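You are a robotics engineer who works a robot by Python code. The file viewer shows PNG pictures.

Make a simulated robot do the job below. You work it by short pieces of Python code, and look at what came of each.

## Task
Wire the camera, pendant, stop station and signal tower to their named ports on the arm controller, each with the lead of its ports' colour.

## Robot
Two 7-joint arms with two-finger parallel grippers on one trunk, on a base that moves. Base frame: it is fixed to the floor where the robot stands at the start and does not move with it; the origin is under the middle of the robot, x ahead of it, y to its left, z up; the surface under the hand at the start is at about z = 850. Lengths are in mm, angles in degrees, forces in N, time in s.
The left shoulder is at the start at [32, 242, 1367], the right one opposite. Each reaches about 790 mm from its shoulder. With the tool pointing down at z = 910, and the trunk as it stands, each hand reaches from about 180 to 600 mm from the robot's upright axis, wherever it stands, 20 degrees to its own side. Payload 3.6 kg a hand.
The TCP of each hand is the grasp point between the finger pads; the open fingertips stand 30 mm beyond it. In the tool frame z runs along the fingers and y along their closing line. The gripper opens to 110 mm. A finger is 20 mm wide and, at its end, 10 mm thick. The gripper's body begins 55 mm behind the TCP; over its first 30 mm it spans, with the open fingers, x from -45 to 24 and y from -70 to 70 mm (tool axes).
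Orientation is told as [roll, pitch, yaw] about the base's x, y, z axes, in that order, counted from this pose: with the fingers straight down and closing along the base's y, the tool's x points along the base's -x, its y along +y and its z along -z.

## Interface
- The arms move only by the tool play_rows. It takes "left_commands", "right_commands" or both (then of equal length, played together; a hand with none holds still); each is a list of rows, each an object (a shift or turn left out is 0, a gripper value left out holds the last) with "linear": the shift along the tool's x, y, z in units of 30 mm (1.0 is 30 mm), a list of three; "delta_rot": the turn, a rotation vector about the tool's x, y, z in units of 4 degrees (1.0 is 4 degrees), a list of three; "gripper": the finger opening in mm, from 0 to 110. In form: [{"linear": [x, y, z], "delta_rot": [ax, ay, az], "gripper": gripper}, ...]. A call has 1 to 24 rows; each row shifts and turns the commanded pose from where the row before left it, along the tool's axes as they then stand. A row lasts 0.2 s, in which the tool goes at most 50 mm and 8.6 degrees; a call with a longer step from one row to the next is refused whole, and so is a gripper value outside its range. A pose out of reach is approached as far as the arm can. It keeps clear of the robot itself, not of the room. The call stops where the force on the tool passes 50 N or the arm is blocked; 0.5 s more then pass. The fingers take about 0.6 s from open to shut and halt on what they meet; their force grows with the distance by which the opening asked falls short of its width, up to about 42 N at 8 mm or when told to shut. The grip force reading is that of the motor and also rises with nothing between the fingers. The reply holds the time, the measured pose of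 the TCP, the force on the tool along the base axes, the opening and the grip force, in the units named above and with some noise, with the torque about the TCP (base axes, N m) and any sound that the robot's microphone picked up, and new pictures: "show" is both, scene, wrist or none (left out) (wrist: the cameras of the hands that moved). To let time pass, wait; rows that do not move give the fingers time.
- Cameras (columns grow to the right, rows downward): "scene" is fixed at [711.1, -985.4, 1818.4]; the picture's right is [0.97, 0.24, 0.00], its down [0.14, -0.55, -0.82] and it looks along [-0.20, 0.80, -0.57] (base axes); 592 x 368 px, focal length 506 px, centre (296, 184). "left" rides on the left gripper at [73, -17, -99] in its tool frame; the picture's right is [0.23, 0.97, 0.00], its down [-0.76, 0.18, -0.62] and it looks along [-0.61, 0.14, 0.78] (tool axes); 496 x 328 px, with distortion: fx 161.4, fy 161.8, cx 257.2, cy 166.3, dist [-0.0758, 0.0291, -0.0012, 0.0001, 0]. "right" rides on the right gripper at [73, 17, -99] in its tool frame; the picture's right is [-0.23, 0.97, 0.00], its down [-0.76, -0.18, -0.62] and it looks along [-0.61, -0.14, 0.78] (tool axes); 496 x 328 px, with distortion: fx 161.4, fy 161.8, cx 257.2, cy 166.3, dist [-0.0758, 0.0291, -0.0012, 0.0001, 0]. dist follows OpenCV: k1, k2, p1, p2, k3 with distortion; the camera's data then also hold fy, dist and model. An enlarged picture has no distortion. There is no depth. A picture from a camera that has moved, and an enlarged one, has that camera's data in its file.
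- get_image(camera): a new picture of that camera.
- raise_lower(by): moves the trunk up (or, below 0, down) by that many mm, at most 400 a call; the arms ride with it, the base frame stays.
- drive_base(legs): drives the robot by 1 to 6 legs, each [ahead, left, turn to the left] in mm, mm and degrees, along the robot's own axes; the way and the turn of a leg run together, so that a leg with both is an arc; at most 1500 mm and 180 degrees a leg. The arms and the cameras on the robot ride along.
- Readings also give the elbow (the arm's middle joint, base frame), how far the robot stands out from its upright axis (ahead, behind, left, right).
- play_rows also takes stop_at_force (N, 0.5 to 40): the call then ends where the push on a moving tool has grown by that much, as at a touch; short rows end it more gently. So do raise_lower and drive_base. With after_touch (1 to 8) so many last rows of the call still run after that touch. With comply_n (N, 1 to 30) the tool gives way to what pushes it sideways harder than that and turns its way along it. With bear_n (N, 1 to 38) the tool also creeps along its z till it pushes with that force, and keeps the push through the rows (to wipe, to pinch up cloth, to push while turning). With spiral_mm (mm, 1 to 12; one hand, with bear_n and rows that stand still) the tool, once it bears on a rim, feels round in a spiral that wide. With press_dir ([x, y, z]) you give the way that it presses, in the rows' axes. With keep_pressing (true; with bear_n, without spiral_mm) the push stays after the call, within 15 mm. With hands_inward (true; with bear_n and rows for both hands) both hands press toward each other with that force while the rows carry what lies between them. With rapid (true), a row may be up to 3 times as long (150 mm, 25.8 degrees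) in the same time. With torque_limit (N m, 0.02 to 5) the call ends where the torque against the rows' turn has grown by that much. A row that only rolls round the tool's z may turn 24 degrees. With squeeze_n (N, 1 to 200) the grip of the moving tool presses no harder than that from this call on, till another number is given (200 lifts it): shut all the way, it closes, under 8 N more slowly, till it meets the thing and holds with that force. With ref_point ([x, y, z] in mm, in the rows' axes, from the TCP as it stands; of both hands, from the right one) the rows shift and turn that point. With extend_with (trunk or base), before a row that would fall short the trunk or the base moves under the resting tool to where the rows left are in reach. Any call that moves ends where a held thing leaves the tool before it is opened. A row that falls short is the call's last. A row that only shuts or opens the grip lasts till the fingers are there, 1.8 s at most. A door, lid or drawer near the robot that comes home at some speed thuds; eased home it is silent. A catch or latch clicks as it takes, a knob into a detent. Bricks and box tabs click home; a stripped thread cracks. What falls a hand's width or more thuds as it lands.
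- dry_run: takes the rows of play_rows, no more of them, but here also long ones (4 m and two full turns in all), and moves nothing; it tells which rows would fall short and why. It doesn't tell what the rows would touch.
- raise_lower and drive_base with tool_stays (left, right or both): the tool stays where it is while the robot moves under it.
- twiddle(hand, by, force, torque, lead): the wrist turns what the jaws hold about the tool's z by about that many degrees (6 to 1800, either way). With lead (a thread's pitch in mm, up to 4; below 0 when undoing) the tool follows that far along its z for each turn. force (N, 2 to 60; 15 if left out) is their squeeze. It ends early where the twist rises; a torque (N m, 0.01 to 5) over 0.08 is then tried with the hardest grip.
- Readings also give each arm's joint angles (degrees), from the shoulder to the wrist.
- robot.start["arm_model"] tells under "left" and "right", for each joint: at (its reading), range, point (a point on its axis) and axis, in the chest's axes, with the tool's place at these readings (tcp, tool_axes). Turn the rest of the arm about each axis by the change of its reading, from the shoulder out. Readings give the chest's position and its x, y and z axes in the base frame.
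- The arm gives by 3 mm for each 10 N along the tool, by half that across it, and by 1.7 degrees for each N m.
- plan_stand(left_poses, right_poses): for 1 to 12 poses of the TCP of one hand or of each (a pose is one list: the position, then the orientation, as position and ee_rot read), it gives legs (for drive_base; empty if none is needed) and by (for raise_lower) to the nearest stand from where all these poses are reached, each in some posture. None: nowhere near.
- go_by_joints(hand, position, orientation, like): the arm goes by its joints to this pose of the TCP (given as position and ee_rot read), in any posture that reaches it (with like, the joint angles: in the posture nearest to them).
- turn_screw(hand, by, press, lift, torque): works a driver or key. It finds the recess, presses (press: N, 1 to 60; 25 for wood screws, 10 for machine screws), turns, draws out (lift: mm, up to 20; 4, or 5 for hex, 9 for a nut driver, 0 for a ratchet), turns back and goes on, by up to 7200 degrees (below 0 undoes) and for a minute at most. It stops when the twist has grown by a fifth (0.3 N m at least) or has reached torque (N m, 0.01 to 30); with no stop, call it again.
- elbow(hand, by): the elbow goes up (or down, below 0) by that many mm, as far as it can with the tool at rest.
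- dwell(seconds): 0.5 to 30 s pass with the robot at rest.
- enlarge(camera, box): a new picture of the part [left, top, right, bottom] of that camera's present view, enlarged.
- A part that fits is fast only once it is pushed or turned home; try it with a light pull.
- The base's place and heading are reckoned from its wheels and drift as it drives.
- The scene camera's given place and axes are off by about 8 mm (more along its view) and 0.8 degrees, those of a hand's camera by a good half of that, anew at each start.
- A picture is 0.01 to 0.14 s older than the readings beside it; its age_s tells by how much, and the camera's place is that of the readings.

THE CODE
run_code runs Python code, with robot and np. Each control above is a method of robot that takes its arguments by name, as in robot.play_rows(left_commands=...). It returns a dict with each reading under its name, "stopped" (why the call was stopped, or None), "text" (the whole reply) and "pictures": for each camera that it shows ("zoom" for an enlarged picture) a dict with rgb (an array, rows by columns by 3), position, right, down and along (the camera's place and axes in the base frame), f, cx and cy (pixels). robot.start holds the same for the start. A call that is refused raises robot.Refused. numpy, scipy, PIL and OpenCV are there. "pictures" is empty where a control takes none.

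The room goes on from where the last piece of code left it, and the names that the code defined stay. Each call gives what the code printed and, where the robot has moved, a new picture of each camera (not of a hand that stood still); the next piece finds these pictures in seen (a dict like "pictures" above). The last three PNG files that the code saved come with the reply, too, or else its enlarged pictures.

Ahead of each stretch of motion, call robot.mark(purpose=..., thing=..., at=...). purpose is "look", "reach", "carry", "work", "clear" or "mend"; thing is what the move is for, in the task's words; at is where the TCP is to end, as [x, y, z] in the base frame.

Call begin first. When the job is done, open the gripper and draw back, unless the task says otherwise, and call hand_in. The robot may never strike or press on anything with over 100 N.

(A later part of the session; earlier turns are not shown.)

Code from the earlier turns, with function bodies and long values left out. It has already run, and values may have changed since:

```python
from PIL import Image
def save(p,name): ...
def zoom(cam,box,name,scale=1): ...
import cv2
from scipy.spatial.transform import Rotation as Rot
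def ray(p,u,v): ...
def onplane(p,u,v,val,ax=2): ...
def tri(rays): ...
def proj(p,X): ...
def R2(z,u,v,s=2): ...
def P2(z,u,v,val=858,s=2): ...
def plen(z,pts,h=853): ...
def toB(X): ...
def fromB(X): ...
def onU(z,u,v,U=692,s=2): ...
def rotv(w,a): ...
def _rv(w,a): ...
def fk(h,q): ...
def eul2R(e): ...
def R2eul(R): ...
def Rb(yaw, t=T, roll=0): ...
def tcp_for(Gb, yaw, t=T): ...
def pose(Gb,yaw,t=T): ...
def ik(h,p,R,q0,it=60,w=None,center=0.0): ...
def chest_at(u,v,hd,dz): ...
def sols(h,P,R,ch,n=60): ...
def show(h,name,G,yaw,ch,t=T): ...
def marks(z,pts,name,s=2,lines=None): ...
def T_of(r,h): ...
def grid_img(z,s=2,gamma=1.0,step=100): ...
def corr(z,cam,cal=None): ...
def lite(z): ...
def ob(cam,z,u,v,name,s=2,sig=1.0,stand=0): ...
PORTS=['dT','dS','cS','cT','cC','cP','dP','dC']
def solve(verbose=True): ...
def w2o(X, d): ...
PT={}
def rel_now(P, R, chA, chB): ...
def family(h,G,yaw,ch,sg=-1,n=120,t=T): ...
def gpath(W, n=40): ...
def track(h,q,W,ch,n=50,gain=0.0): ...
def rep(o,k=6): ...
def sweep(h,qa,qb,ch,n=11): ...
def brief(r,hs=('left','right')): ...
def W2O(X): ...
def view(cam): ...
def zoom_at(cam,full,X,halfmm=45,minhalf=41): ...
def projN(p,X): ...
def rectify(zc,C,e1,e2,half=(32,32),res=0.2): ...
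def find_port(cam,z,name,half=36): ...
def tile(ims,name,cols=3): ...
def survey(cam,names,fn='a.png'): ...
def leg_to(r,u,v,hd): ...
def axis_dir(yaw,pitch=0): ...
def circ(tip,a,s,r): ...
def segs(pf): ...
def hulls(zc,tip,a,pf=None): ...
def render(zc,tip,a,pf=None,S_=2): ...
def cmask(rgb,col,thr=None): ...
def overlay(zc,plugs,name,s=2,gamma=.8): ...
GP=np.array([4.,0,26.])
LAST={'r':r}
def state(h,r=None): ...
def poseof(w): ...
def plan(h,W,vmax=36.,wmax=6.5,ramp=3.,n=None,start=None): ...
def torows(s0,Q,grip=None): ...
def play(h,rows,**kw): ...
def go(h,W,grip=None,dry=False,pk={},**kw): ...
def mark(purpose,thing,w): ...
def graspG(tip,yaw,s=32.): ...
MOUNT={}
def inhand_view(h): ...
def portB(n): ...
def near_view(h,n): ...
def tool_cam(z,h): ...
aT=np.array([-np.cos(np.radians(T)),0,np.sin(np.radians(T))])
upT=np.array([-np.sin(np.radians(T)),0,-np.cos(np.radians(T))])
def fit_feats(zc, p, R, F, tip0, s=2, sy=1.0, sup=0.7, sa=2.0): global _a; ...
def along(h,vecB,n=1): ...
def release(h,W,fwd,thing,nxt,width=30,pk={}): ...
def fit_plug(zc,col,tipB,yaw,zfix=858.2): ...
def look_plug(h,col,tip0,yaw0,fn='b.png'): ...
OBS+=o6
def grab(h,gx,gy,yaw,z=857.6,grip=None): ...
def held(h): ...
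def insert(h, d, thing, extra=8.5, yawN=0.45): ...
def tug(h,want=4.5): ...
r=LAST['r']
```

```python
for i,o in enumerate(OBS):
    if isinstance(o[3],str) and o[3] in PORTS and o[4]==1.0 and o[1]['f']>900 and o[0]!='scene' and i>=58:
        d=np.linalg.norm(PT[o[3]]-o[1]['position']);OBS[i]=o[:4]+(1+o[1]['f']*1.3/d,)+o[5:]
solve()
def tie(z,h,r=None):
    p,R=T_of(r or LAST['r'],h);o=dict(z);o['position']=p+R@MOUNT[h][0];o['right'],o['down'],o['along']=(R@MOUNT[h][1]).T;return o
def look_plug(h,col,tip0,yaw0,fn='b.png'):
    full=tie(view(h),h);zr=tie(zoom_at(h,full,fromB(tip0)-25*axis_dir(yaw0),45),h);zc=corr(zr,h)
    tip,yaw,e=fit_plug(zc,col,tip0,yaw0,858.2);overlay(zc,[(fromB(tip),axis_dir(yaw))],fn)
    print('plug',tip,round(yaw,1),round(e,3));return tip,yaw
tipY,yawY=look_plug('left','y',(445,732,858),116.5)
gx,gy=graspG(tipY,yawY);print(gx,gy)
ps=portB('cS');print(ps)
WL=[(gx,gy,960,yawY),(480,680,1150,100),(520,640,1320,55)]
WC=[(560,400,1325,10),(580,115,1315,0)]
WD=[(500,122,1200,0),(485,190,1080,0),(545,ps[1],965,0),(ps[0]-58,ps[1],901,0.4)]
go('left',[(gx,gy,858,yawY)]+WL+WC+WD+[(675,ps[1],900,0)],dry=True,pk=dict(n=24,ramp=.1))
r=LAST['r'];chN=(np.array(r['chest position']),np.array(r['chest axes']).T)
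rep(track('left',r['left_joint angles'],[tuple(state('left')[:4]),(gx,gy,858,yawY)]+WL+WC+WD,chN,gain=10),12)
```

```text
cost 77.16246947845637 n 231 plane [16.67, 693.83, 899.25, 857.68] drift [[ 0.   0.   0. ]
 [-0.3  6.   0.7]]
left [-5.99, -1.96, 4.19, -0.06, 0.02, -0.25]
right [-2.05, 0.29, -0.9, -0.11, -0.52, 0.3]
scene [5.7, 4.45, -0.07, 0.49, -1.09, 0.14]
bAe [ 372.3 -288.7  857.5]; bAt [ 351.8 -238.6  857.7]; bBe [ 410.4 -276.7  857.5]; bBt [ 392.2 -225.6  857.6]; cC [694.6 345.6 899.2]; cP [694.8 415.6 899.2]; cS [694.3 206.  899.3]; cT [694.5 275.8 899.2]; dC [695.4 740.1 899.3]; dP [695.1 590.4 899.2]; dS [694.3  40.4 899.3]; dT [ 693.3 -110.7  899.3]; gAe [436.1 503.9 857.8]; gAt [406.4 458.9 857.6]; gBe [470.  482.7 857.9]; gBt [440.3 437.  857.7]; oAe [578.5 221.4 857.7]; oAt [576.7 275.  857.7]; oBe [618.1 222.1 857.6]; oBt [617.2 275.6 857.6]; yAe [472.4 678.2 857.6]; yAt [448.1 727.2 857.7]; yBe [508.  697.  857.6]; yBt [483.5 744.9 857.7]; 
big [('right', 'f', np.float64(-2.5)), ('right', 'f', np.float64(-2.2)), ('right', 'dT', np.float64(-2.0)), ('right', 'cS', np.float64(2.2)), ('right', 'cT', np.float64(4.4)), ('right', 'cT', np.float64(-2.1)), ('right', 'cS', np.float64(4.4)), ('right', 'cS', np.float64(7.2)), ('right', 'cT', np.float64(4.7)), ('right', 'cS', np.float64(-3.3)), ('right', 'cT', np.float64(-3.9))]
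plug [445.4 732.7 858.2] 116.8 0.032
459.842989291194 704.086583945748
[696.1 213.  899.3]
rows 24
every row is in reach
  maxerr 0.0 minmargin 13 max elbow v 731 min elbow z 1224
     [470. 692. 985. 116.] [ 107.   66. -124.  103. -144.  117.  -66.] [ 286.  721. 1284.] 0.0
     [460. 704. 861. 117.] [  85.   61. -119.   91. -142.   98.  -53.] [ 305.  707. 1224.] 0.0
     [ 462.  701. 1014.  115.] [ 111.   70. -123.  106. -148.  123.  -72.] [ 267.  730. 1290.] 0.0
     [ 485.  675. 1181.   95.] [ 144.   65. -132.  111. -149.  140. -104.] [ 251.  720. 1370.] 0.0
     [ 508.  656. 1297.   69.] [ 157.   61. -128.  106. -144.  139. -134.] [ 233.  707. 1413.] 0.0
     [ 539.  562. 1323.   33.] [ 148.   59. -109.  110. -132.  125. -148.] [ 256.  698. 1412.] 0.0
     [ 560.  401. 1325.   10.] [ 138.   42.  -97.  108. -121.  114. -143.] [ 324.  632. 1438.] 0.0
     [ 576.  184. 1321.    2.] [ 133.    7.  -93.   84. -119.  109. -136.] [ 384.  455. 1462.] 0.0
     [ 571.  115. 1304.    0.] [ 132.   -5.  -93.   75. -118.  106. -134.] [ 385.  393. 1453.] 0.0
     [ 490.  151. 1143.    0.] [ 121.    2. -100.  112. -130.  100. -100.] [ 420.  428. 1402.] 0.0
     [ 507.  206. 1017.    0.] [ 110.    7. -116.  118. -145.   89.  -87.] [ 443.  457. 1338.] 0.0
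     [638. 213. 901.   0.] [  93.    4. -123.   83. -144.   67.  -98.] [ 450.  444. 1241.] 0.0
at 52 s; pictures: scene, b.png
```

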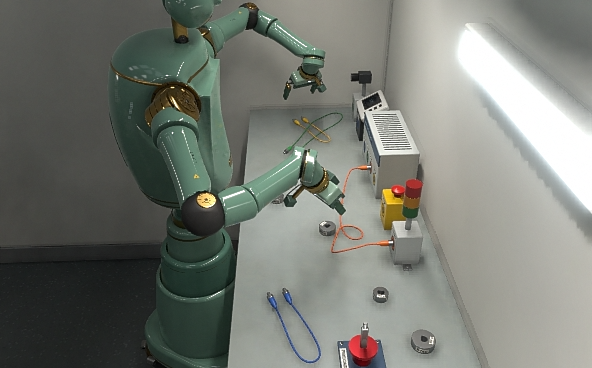

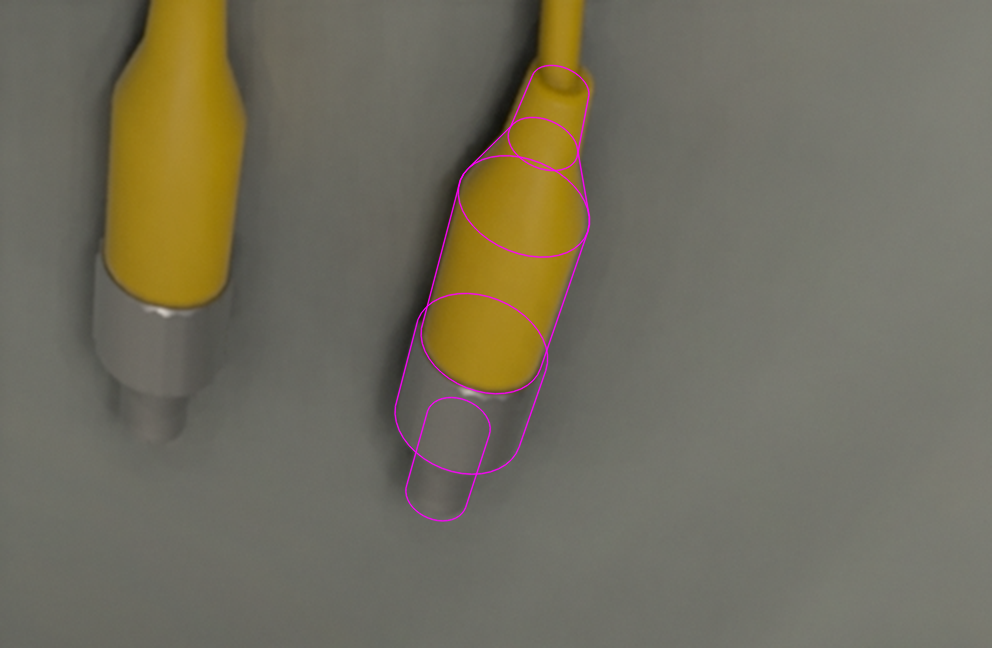

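```python
for i,o in enumerate(OBS):
    if isinstance(o[3],str) and o[3] in PORTS and o[4]==1.0 and o[0]=='right' and o[1]['f']>900 :
        d=np.linalg.norm(PT[o[3]]-o[1]['position']);OBS[i]=o[:4]+(1+o[1]['f']*1.3/d,)+o[5:]
solve()
mark('reach','yellow lead, plug for the STOP port',(gx,gy,858,yawY))
r=go('left',[(gx,gy,915,yawY),(gx,gy,888,yawY)],grip=28,pk=dict(vmax=25))
tipY,yawY=look_plug('left','y',tipY,yawY)
```

```text
cost 77.16246947883864 n 231 plane [16.67, 693.83, 899.25, 857.68] drift [[ 0.   0.   0. ]
 [-0.3  6.   0.7]]
left [-5.99, -1.96, 4.19, -0.06, 0.02, -0.25]
right [-2.05, 0.29, -0.9, -0.11, -0.52, 0.3]
scene [5.7, 4.45, -0.07, 0.49, -1.09, 0.14]
bAe [ 372.3 -288.7  857.5]; bAt [ 351.8 -238.6  857.7]; bBe [ 410.4 -276.7  857.5]; bBt [ 392.2 -225.6  857.6]; cC [694.6 345.6 899.2]; cP [694.8 415.6 899.2]; cS [694.3 206.  899.3]; cT [694.5 275.8 899.2]; dC [695.4 740.1 899.3]; dP [695.1 590.4 899.2]; dS [694.3  40.4 899.3]; dT [ 693.3 -110.7  899.3]; gAe [436.1 503.9 857.8]; gAt [406.4 458.9 857.6]; gBe [470.  482.7 857.9]; gBt [440.3 437.  857.7]; oAe [578.5 221.4 857.7]; oAt [576.7 275.  857.7]; oBe [618.1 222.1 857.6]; oBt [617.2 275.6 857.6]; yAe [472.4 678.2 857.6]; yAt [448.1 727.2 857.7]; yBe [508.  697.  857.6]; yBt [483.5 744.9 857.7]; 
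big [('right', 'f', np.float64(-2.5)), ('right', 'f', np.float64(-2.2)), ('right', 'dT', np.float64(-2.0)), ('right', 'cS', np.float64(2.2)), ('right', 'cT', np.float64(4.4)), ('right', 'cT', np.float64(-2.1)), ('right', 'cS', np.float64(4.4)), ('right', 'cS', np.float64(7.2)), ('right', 'cT', np.float64(4.7)), ('right', 'cS', np.float64(-3.3)), ('right', 'cT', np.float64(-3.9))]
rows 7
t 54.7 stopped None base [29.9, 223.2, 17.1] chest [55.3, 229.9, 1269.6]
  left G [459.4 703.6 888.5] rpy [  0.3 -32.3 116.8] F [-0.6 -0.   0.6] w 28.2 0.1 q [  90.   62. -122.   95. -142.  101.  -55.] elb [ 301.  712. 1244.]
   ["left joints allow a turn about the tool's z of: [120.0, -240.0]"]
plug [444.3 731.2 858.2] 117.6 0.051
at 55 s; pictures: scene, left, b.png
```

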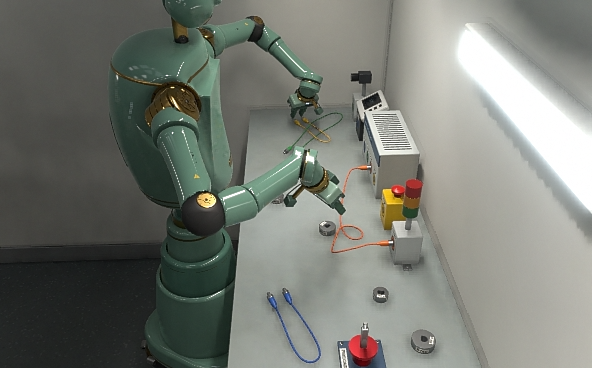

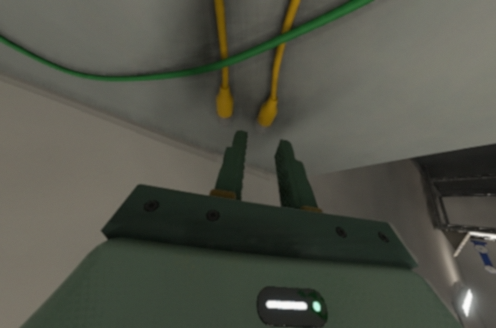

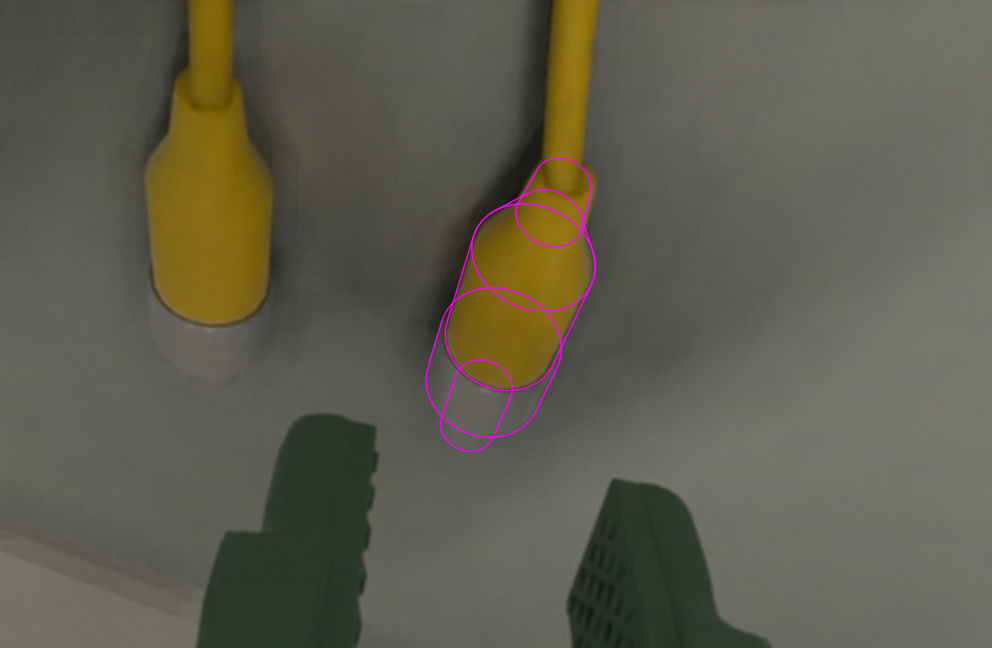

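```python
gx,gy=graspG((tipY+np.array([445.4,732.7,858]))/2,117)
r=grab('left',gx,gy,117)
tg,yg=look_plug('left','y',tipY,117,'a.png');sg=state('left');print('tip ahead',(tg-sg[:3])@toB(axis_dir(sg[3])))
if held('left'):
    mark('carry','yellow lead, plug for the STOP port',(ps[0]-20,ps[1],900,0.4))
    r=go('left',[(gx-12,gy+16,895,117),(438,722,980,114),(440,712,1100,104)],pk=dict(vmax=20))
    zs=zoom('scene',[270,60,380,170],'b.png',2)
```

```text
t 56.2 stopped None base [29.9, 223.2, 17.1] chest [55.2, 229.7, 1269.7]
  left G [458.9 703.1 856.7] rpy [  0.2 -31.7 117. ] F [-0.5  0.5  1.7] w 14.2 42.1 q [  85.   61. -120.   91. -141.   96.  -52.] elb [ 307.  710. 1226.]
   ["left joints allow a turn about the tool's z of: [130.0, -240.0]"]
plug [443.6 726.6 858.2] 122.7 0.11
tip ahead 27.89657846621899
rows 16
t 59.9 stopped None base [29.9, 223.2, 17.1] chest [55.4, 229.9, 1269.6]
  left G [ 438.6  711.  1099.5] rpy [ -0.1 -32.1 104.1] F [ 0.2  0.  -0.6] w 14.3 42.3 q [ 131.   79. -126.  117. -162.  142.  -99.] elb [ 217.  748. 1303.]
   ["left joints allow a turn about the tool's z of: [80.0, -270.0]"]
at 60 s; pictures: scene, left, a.png, b.png
```

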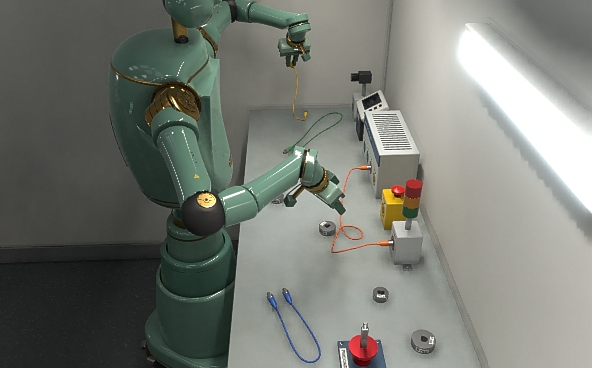

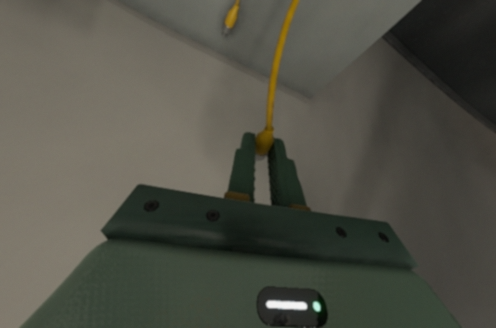

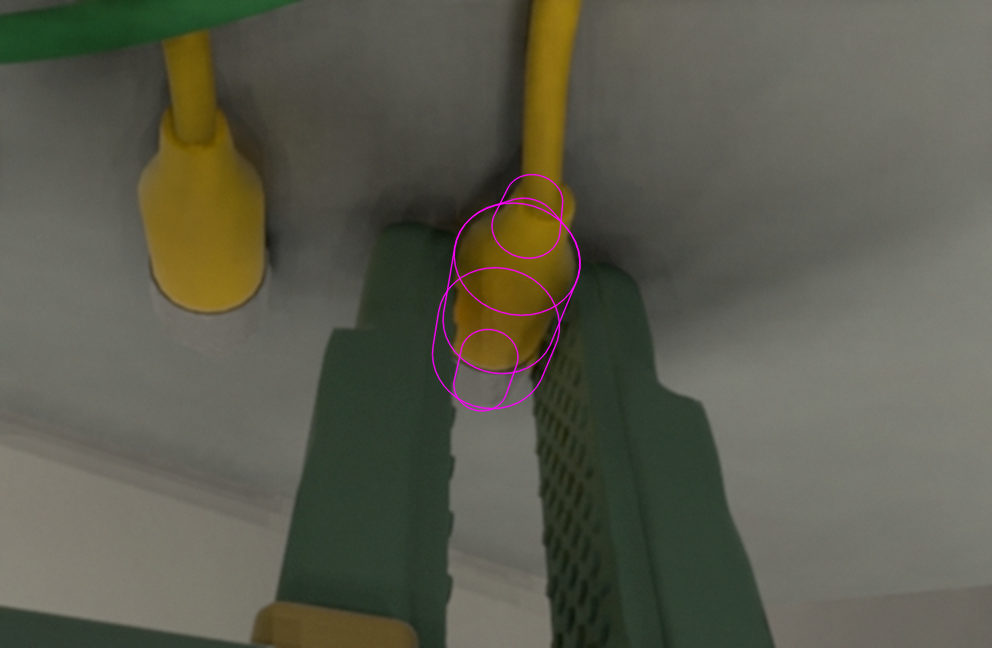

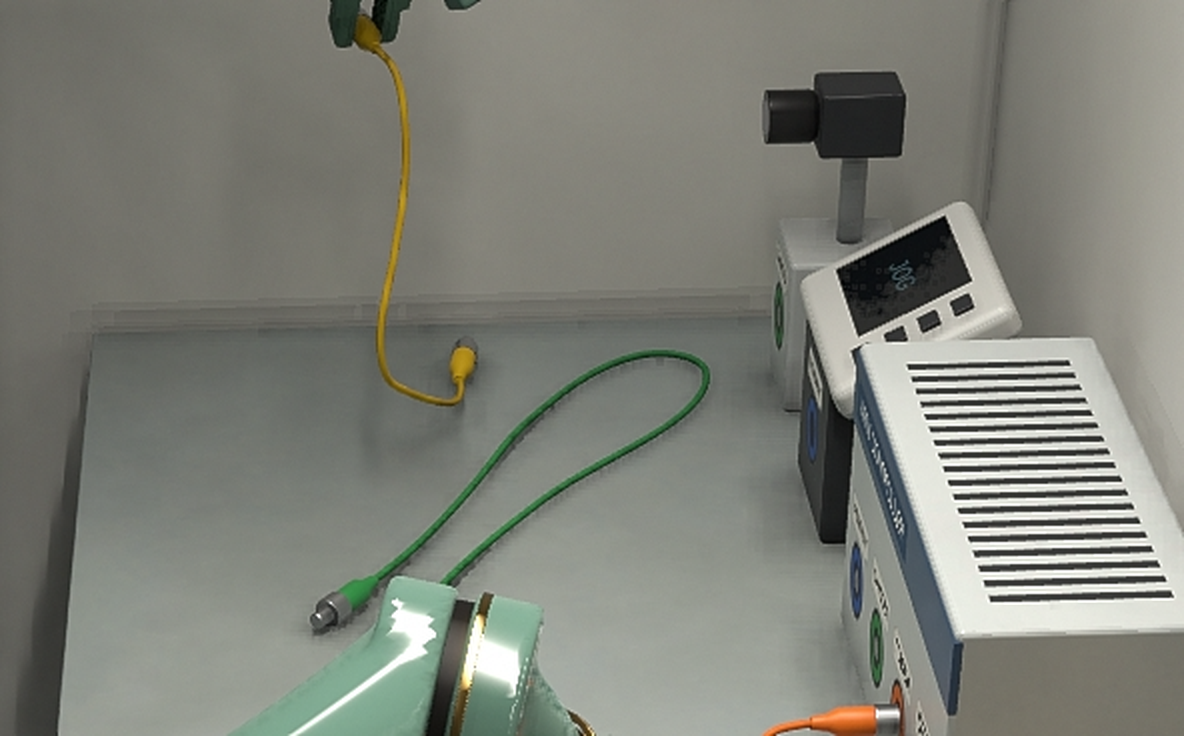

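```python
WL=[(490,705,1225,80),(535,670,1320,48)]
WC=[(560,400,1325,10),(575,115,1315,0)]
r=LAST['r'];chN=(np.array(r['chest position']),np.array(r['chest axes']).T)
rep(track('left',r['left_joint angles'],[tuple(state('left')[:4])]+WL+WC,chN,gain=0),8)
go('left',WL+WC,dry=True,pk=dict(n=24))
```

```text
maxerr 0.0 minmargin 1 max elbow v 747 min elbow z 1303
     [ 439.  711. 1100.  104.] [ 130.   79. -126.  117. -162.  142.  -99.] [ 215.  747. 1303.] 0.0
     [ 486.  706. 1217.   82.] [ 147.   72. -126.  111. -159.  145. -128.] [ 223.  736. 1351.] 0.0
     [ 523.  688. 1301.   59.] [ 152.   67. -120.  103. -150.  137. -149.] [ 228.  723. 1383.] 0.0
     [ 543.  635. 1322.   38.] [ 149.   65. -112.  104. -139.  128. -157.] [ 238.  717. 1390.] 0.0
     [ 554.  499. 1325.   18.] [ 141.   54. -101.  110. -127.  119. -150.] [ 284.  682. 1414.] 0.0
     [ 562.  363. 1325.    8.] [ 135.   36.  -93.  106. -122.  115. -142.] [ 344.  607. 1441.] 0.0
     [ 570.  239. 1321.    2.] [ 132.   17.  -90.   94. -122.  112. -138.] [ 383.  509. 1453.] 0.0
     [ 575.  115. 1315.    0.] [ 130.   -5.  -90.   72. -122.  110. -138.] [ 389.  389. 1448.] 0.0
rows 24
every row is in reach
at 60 s; pictures: scene
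```

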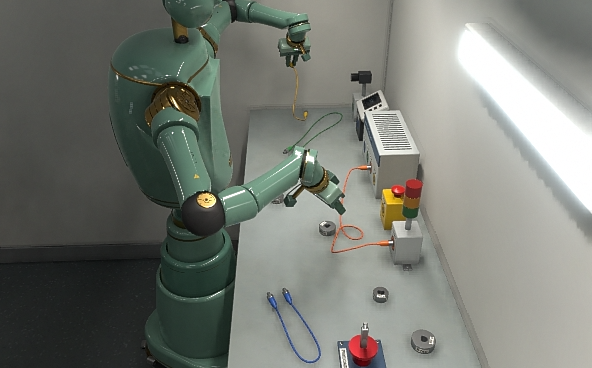

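```python
r=go('left',[(490,708,1225,80),(535,690,1325,48)],pk=dict(vmax=28))
zs=zoom('scene',[260,0,400,160],'b.png',2)
full=tie(view('right'),'right');zq=corr(tie(zoom_at('right',full,fromB([500,650,900]),100),'right'),'right');grid_img(zq).save('a.png')
```

```text
rows 13
t 62.8 stopped None base [29.9, 223.2, 17.1] chest [55.4, 230.0, 1269.6]
  left G [ 534.9  690.2 1328.7] rpy [  0.  -32.1  48.1] F [ 0.4  0.2 -1.2] w 14.2 42.4 q [ 154.   66. -118.   99. -144.  131. -159.] elb [ 224.  722. 1387.]
   ["left joints allow a turn about the tool's z of: [20.0, -340.0]"]
at 65 s; pictures: scene, left, b.png, a.png
```

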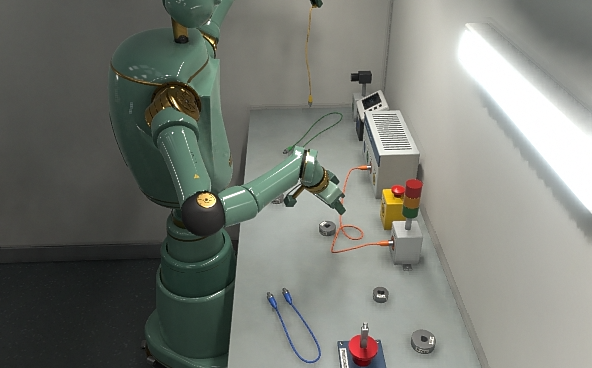

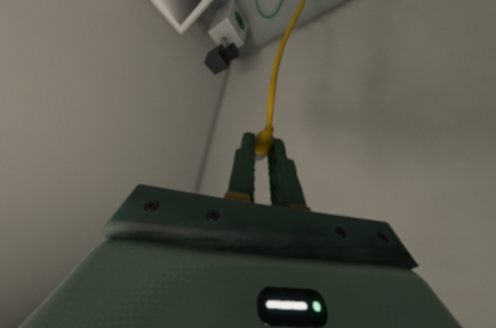

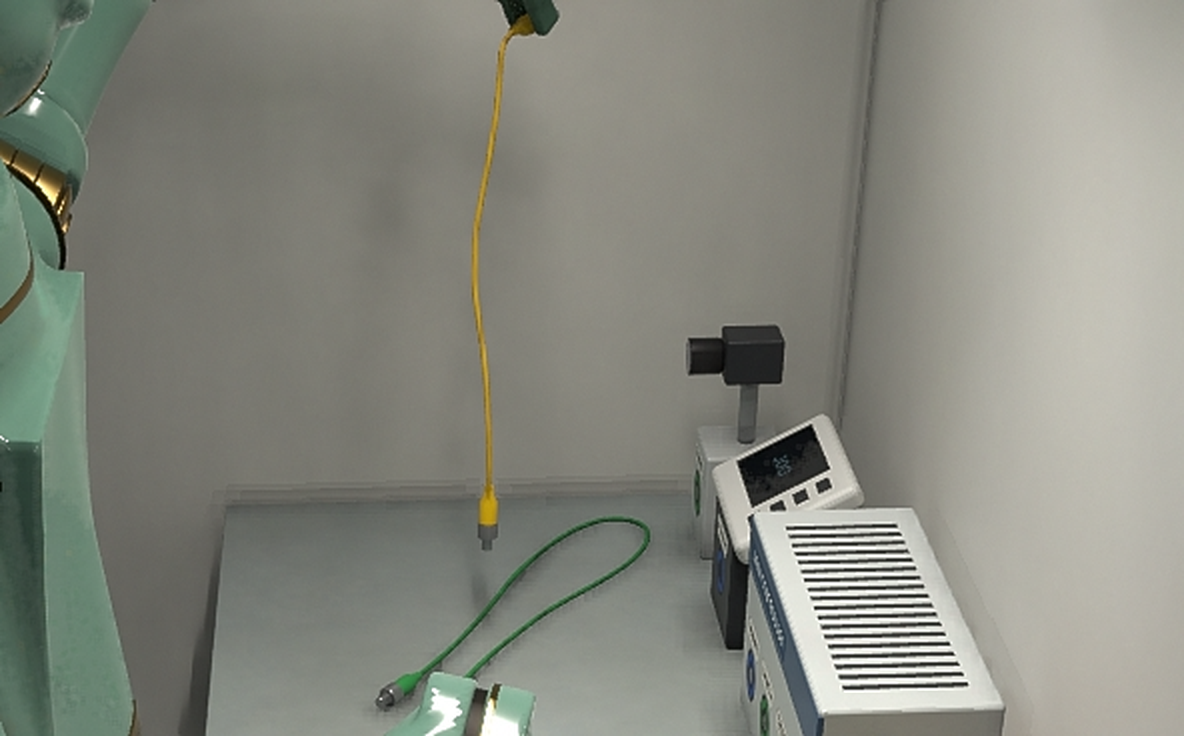

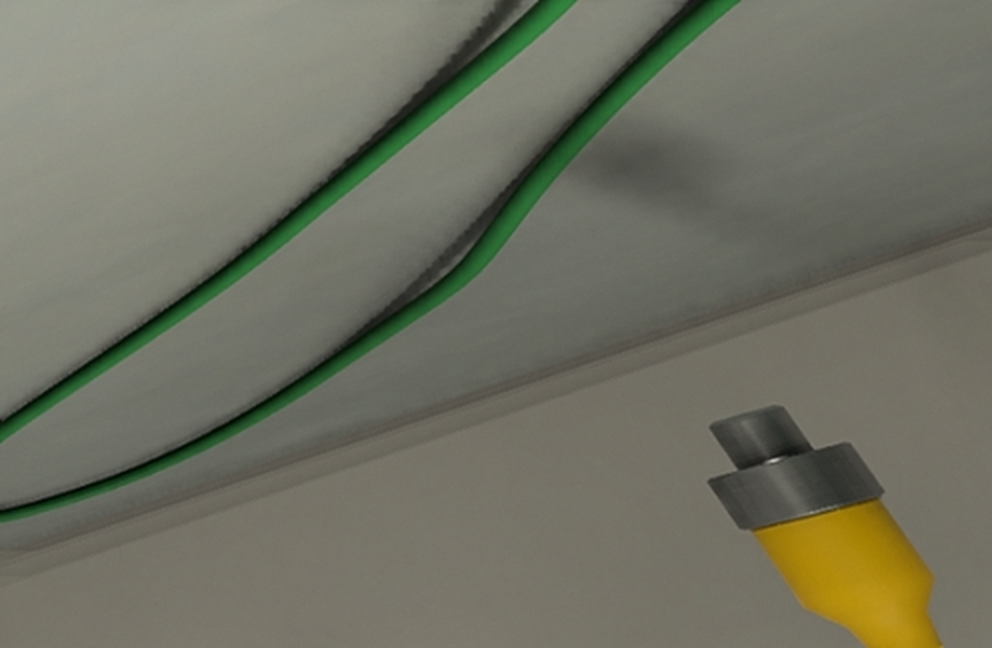

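```python
def o2w_scene(X): return W2O(X)
Xh,e=tri([R2(corr(zs,'scene'),487,548),R2(zq,745,415)]);print(toB(Xh),e,state('left'))
WC=[(552,560,1330,28),(560,380,1330,10),(565,110,1315,0)]
go('left',WC,dry=True,pk=dict(n=24,ramp=6))
r=go('left',WC,pk=dict(n=24,ramp=7))
zs=zoom('scene',[270,130,420,270],'b.png',2)
full=tie(view('right'),'right');zq=corr(tie(zoom_at('right',full,fromB([520,110,890]),100),'right'),'right');grid_img(zq).save('a.png')
```

```text
[499.2 588.  928.2] [1.5, 1.5] [ 534.9  690.2 1328.7   48.1   32.1   -0. ]
rows 24
every row is in reach
rows 24
t 73.5 stopped None base [29.9, 223.2, 17.1] chest [55.6, 229.7, 1269.3]
  left G [ 562.8  108.6 1314.3] rpy [  0.  -32.1  -0.3] F [ 0.7 -0.3 -0.5] w 14.0 42.3 q [ 132.   -6.  -91.   74. -120.  109. -136.] elb [ 382.  387. 1456.]
   ["left joints allow a turn about the tool's z of: [40.0, -330.0]"]
at 76 s; pictures: scene, left, b.png, a.png
```

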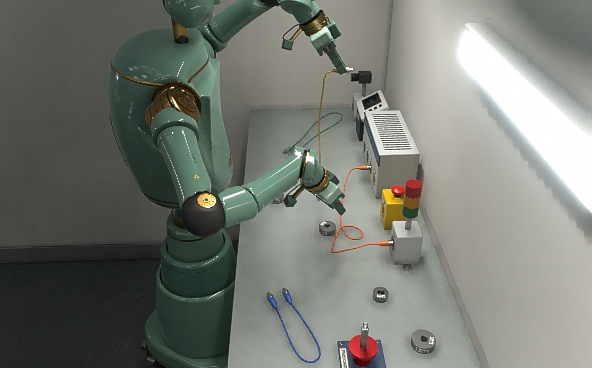

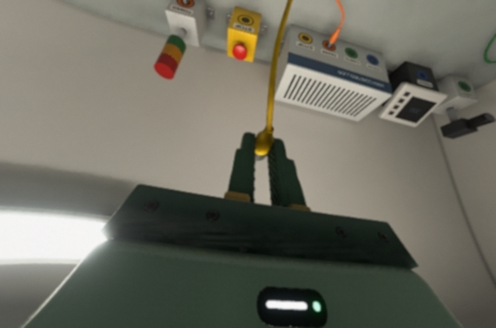

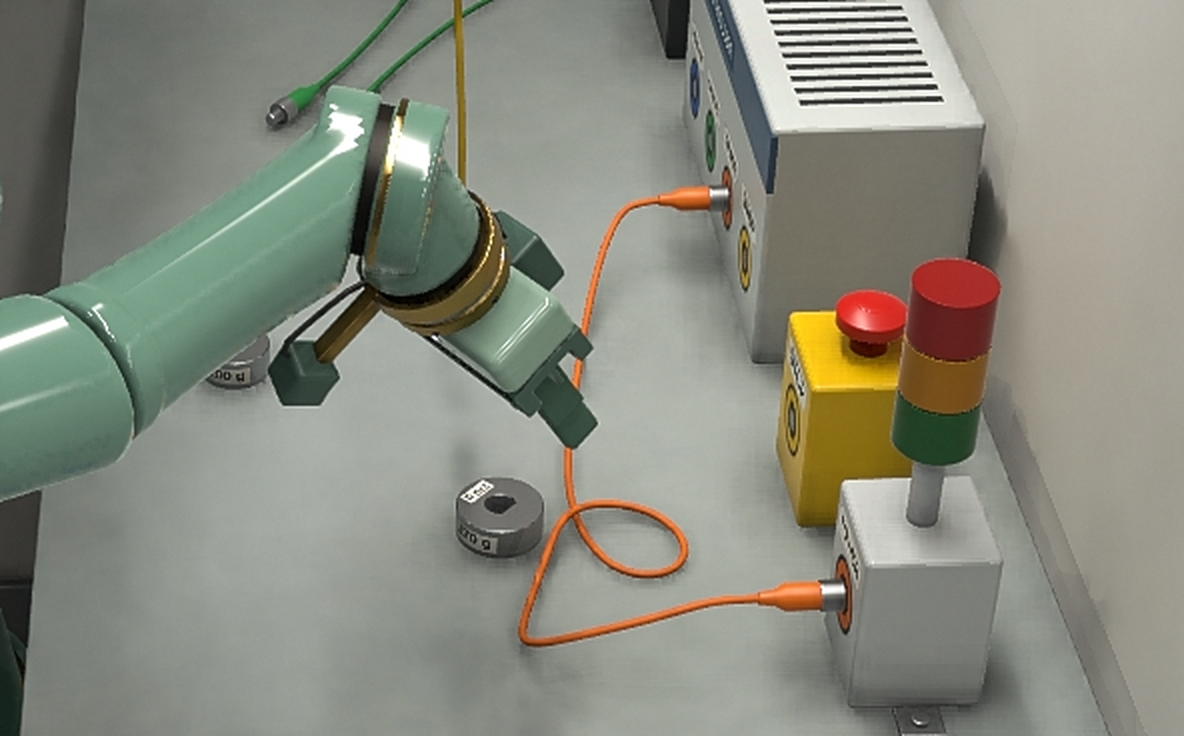

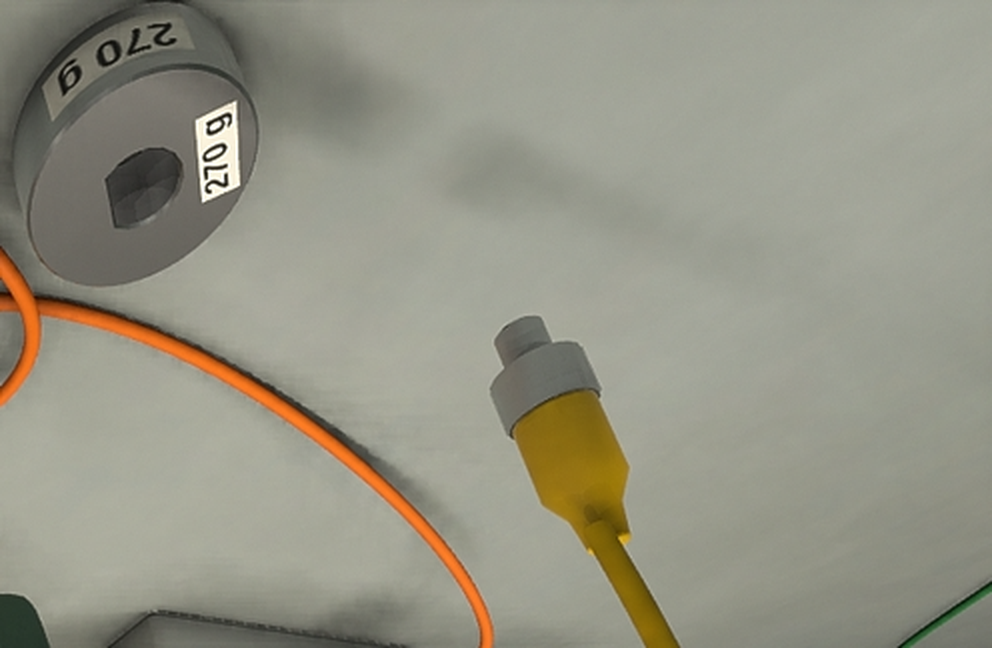

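```python
import time
def hang_pos(h,col,zc=945.):
    full=corr(tie(view(h),h),h);m=(cmask(full['rgb'],col)>.5).astype(np.uint8)
    dt=cv2.distanceTransform(m,cv2.DIST_L2,3);best=None
    for yy,xx in zip(*np.where(dt>=1.9)):
        X=toB(onplane(full,xx,yy,zc))
        if np.hypot(X[0]-HP[0],X[1]-HP[1])<130 and (best is None or dt[yy,xx]>best[0]): best=(dt[yy,xx],X)
    return None if best is None else best[1][:2]
HP=(515,110)
for i in range(12):
    print(hang_pos('right','y'),end=' ')
r=robot.dwell(seconds=0.5);LAST['r']=r;print(r['time'])
```

```text
[515.1 111.9] [512.8  98.7] [511.5  96.4] [511.5  96.4] [513.7 102.5] [513.7 102.5] [513.7 102.5] [513.7 102.5] [513.7 102.5] [513.7 102.5] [513.7 102.5] [513.7 102.5] 81.3
at 81 s; pictures: scene
```

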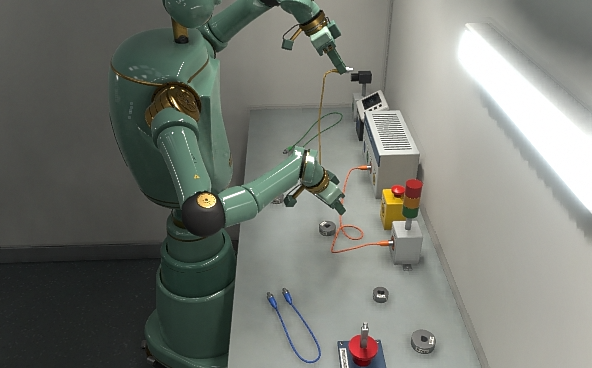

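```python
ps=portB('cS')
WD=[(562,112,1268,0),(505,122,1215,0),(480,140,1160,0),(480,190,1070,0),(545,ps[1],965,0),(590,ps[1],915,0.4),(ps[0]-58,ps[1],901,0.5)]
go('left',WD,dry=True,pk=dict(n=24))
r=go('left',WD,pk=dict(n=24,ramp=3))
zs=zoom('scene',[270,130,420,270],'b.png',2)
full=tie(view('right'),'right');zq=corr(tie(zoom_at('right',full,fromB([500,130,858]),130),'right'),'right');grid_img(zq).save('a.png')
```

```text
rows 24
every row is in reach
rows 24
t 86.6 stopped None base [29.9, 223.2, 17.1] chest [56.0, 231.2, 1268.6]
  left G [639.5 214.  899.6] rpy [  0.2 -31.9   0.6] F [-0.5 -0.3  0.5] w 14.0 42.3 q [  88.    6. -116.   83. -150.   72. -103.] elb [ 449.  455. 1220.]
   ["left joints allow a turn about the tool's z of: [90.0, -290.0]"]
at 87 s; pictures: scene, left, b.png, a.png
```

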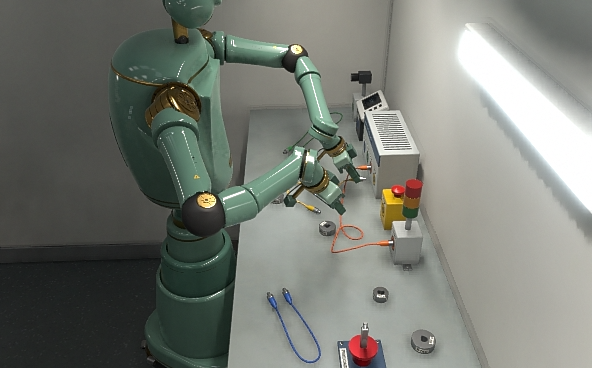

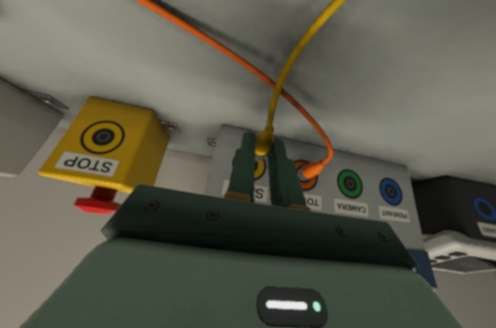

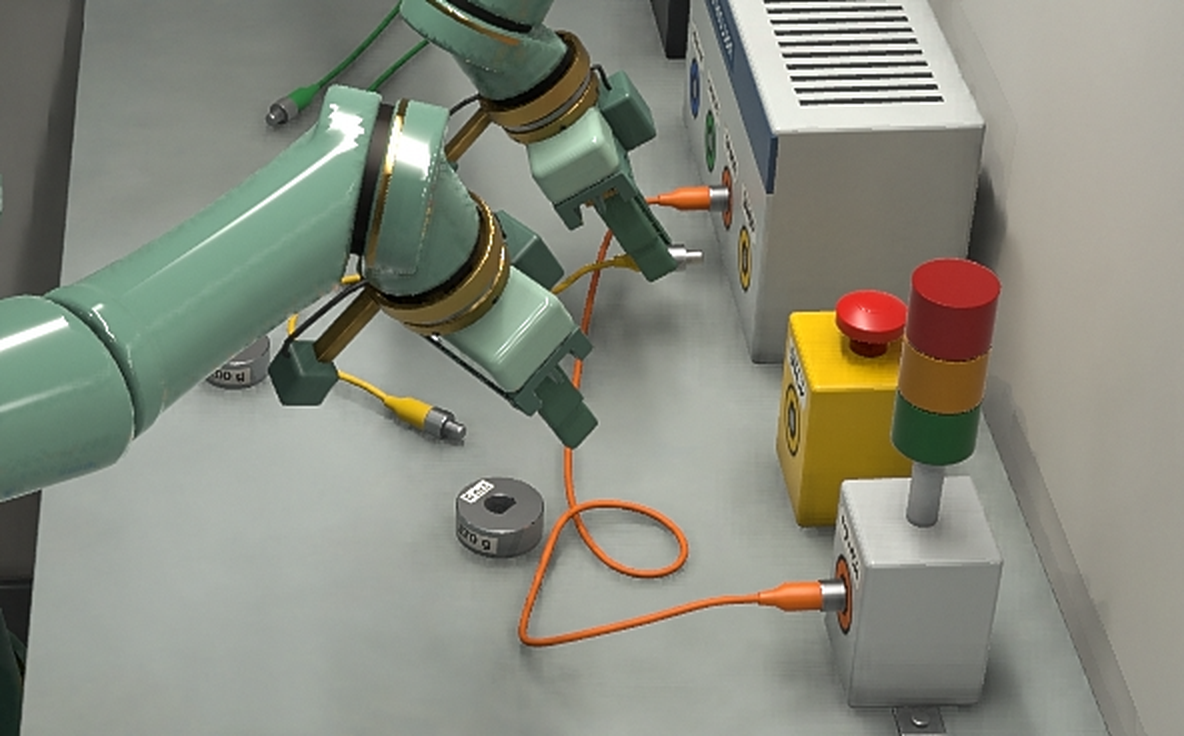

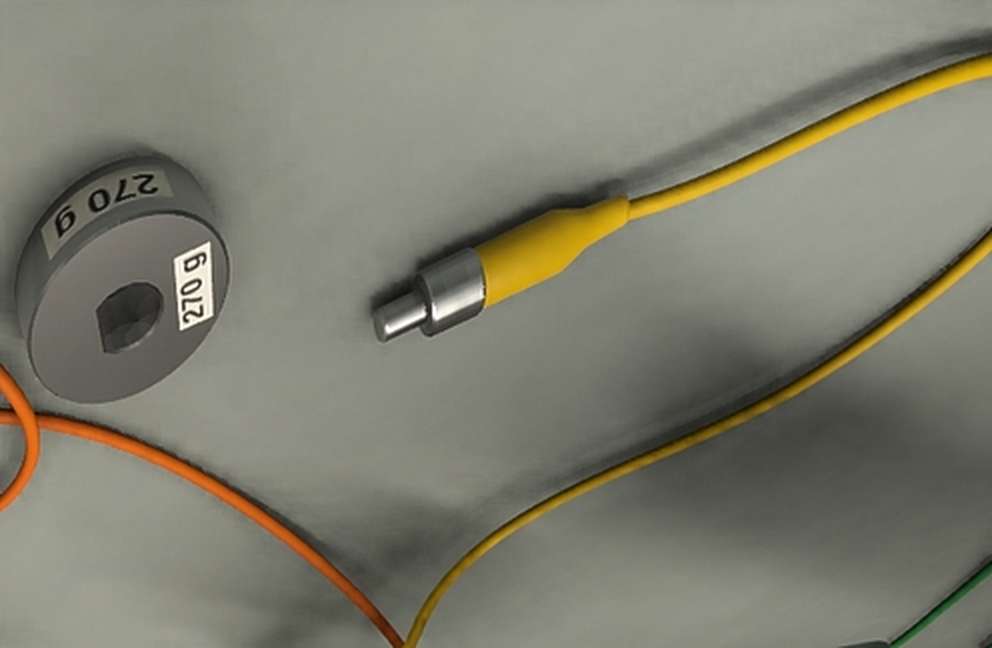

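```python
def port_view(h,n,tipT,axT):
    full=tie(view(h),h);p,R=T_of(LAST['r'],h);zr=tie(zoom_at(h,full,(p+R@GP+W2O(PT[n]))/2,36),h);zc=corr(zr,h)
    X,px,im,info=find_port(h,zr,n);print(n,toB(X),info,'tip',toB(p+R@tipT))
    Image.fromarray(im).save('a.png');grid_img(zc,2,.6).save('c.png');overlay(zc,[(p+R@tipT,R@axT)],'b.png',gamma=.6);return zc,X
def others(h,names):
    full=tie(view(h),h)
    for n in names:
        z=tie(zoom_at(h,full,W2O(PT[n])),h);X,px,im,info=find_port(h,z,n);print('  ',n,toB(X),'map',portB(n),info)
others('left',['dS','cC','cP'])
zA,X=port_view('left','cS',GP+31*aT+1.0*upT,aT)
```

```text
dS [698.1  47.8 899.7] map [698.1  47.4 899.3] {'off': (np.float64(-0.4), np.float64(-0.4)), 'r': array([10.7, 17.8]), 'n': [72, 72], 'rms': 0.03, 'score': 40}
   cC [694.8 349.3 900.2] map [694.8 352.7 899.2] {'off': (np.float64(3.3), np.float64(-0.9)), 'r': array([10.6, 17.6]), 'n': [72, 72], 'rms': 0.05, 'score': 40}
   cP [694.1 417.7 900.3] map [694.1 422.6 899.2] {'off': (np.float64(4.9), np.float64(-1.1)), 'r': array([10.6, 17.7]), 'n': [72, 72], 'rms': 0.04, 'score': 40}
cS [696.1 211.6 899.9] {'off': (np.float64(1.4), np.float64(-0.7)), 'r': array([10.7, 17.8]), 'n': [18, 18], 'rms': 0.02, 'score': 10} tip [670.5 214.4 900.6]
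at 87 s; pictures: a.png, c.png, b.png
```

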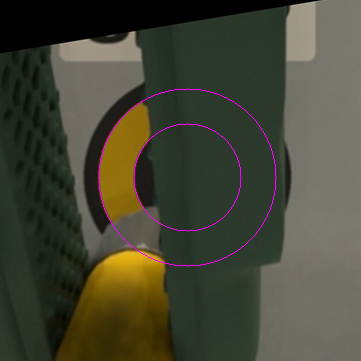

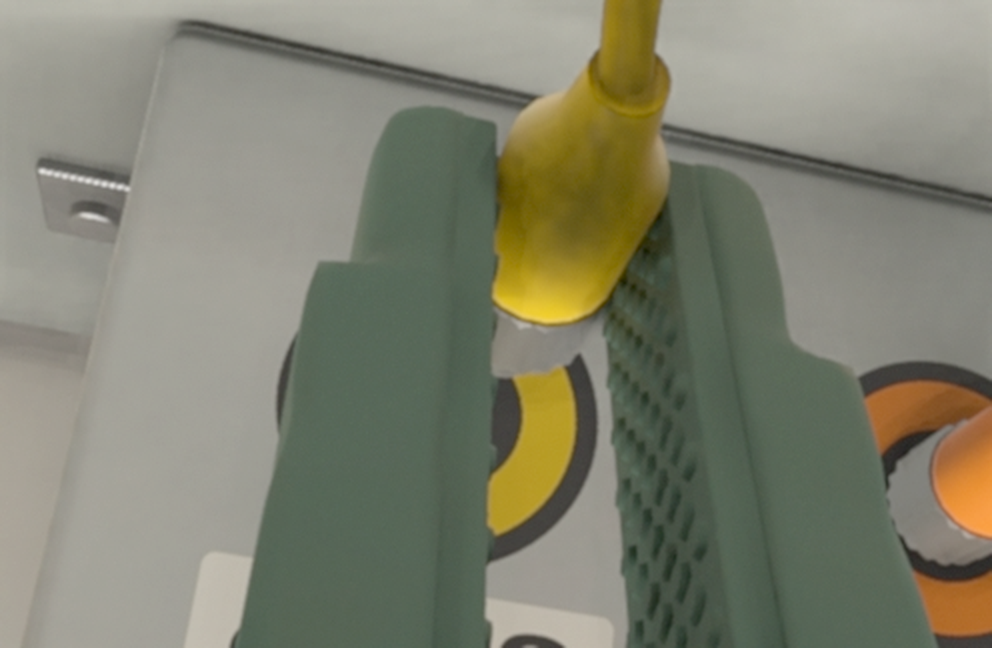

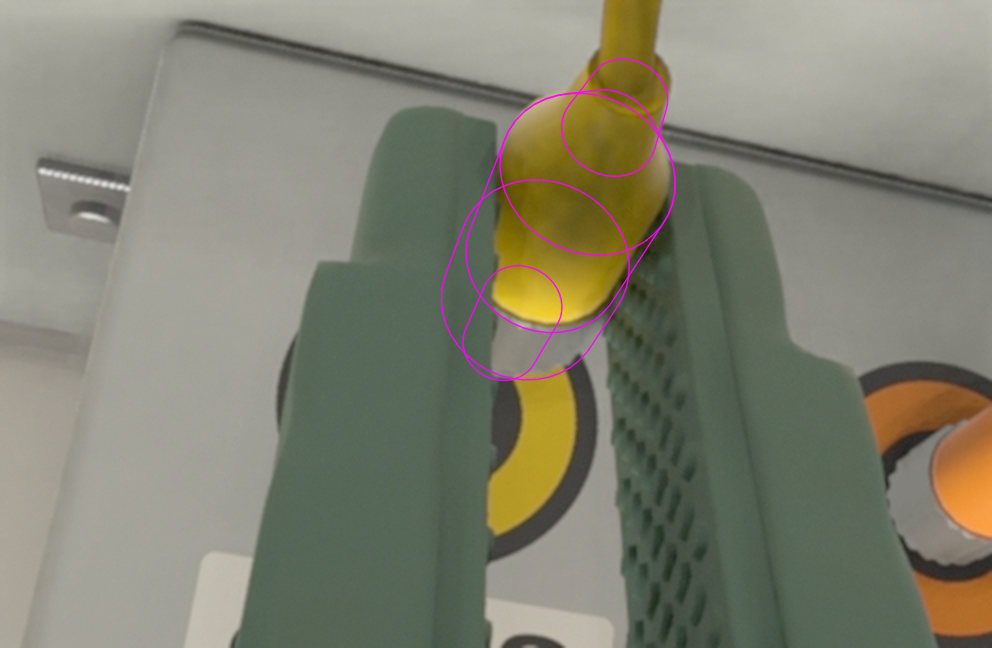

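```python
tipL=GP+31*aT+0.6*upT
r=insert('left',np.array([26.5,-3.0,-0.6]),'yellow lead, plug into the STOP port')
if 'snap' in r['text']: r=tug('left',5)
zs=zoom('scene',[335,155,395,200],'b.png',2)
```

```text
t 89.9 stopped None base [29.8, 223.2, 17.1] chest [53.8, 229.7, 1269.7]
  left G [675.1 210.7 899.9] rpy [  0.2 -31.1   0.5] F [-19.6   2.6   0.1] w 14.0 42.3 q [  87.    3. -114.   70. -143.   67. -112.] elb [ 447.  439. 1213.]
   ["left joints allow a turn about the tool's z of: [80.0, -300.0]", 'heard: snap']
   advanced 35.7 expected 38.5
t 91.2 stopped None base [30.0, 223.2, 17.1] chest [55.5, 229.1, 1267.8]
  left G [676.7 209.9 899.3] rpy [  0.3 -32.    0.5] F [ 1.1 -0.2 -1. ] w 14.0 41.7 q [  87.    4. -115.   72. -145.   68. -110.] elb [ 444.  440. 1212.]
   ["left joints allow a turn about the tool's z of: [80.0, -290.0]"]
   moved 1.6
at 91 s; pictures: scene, left, b.png
```

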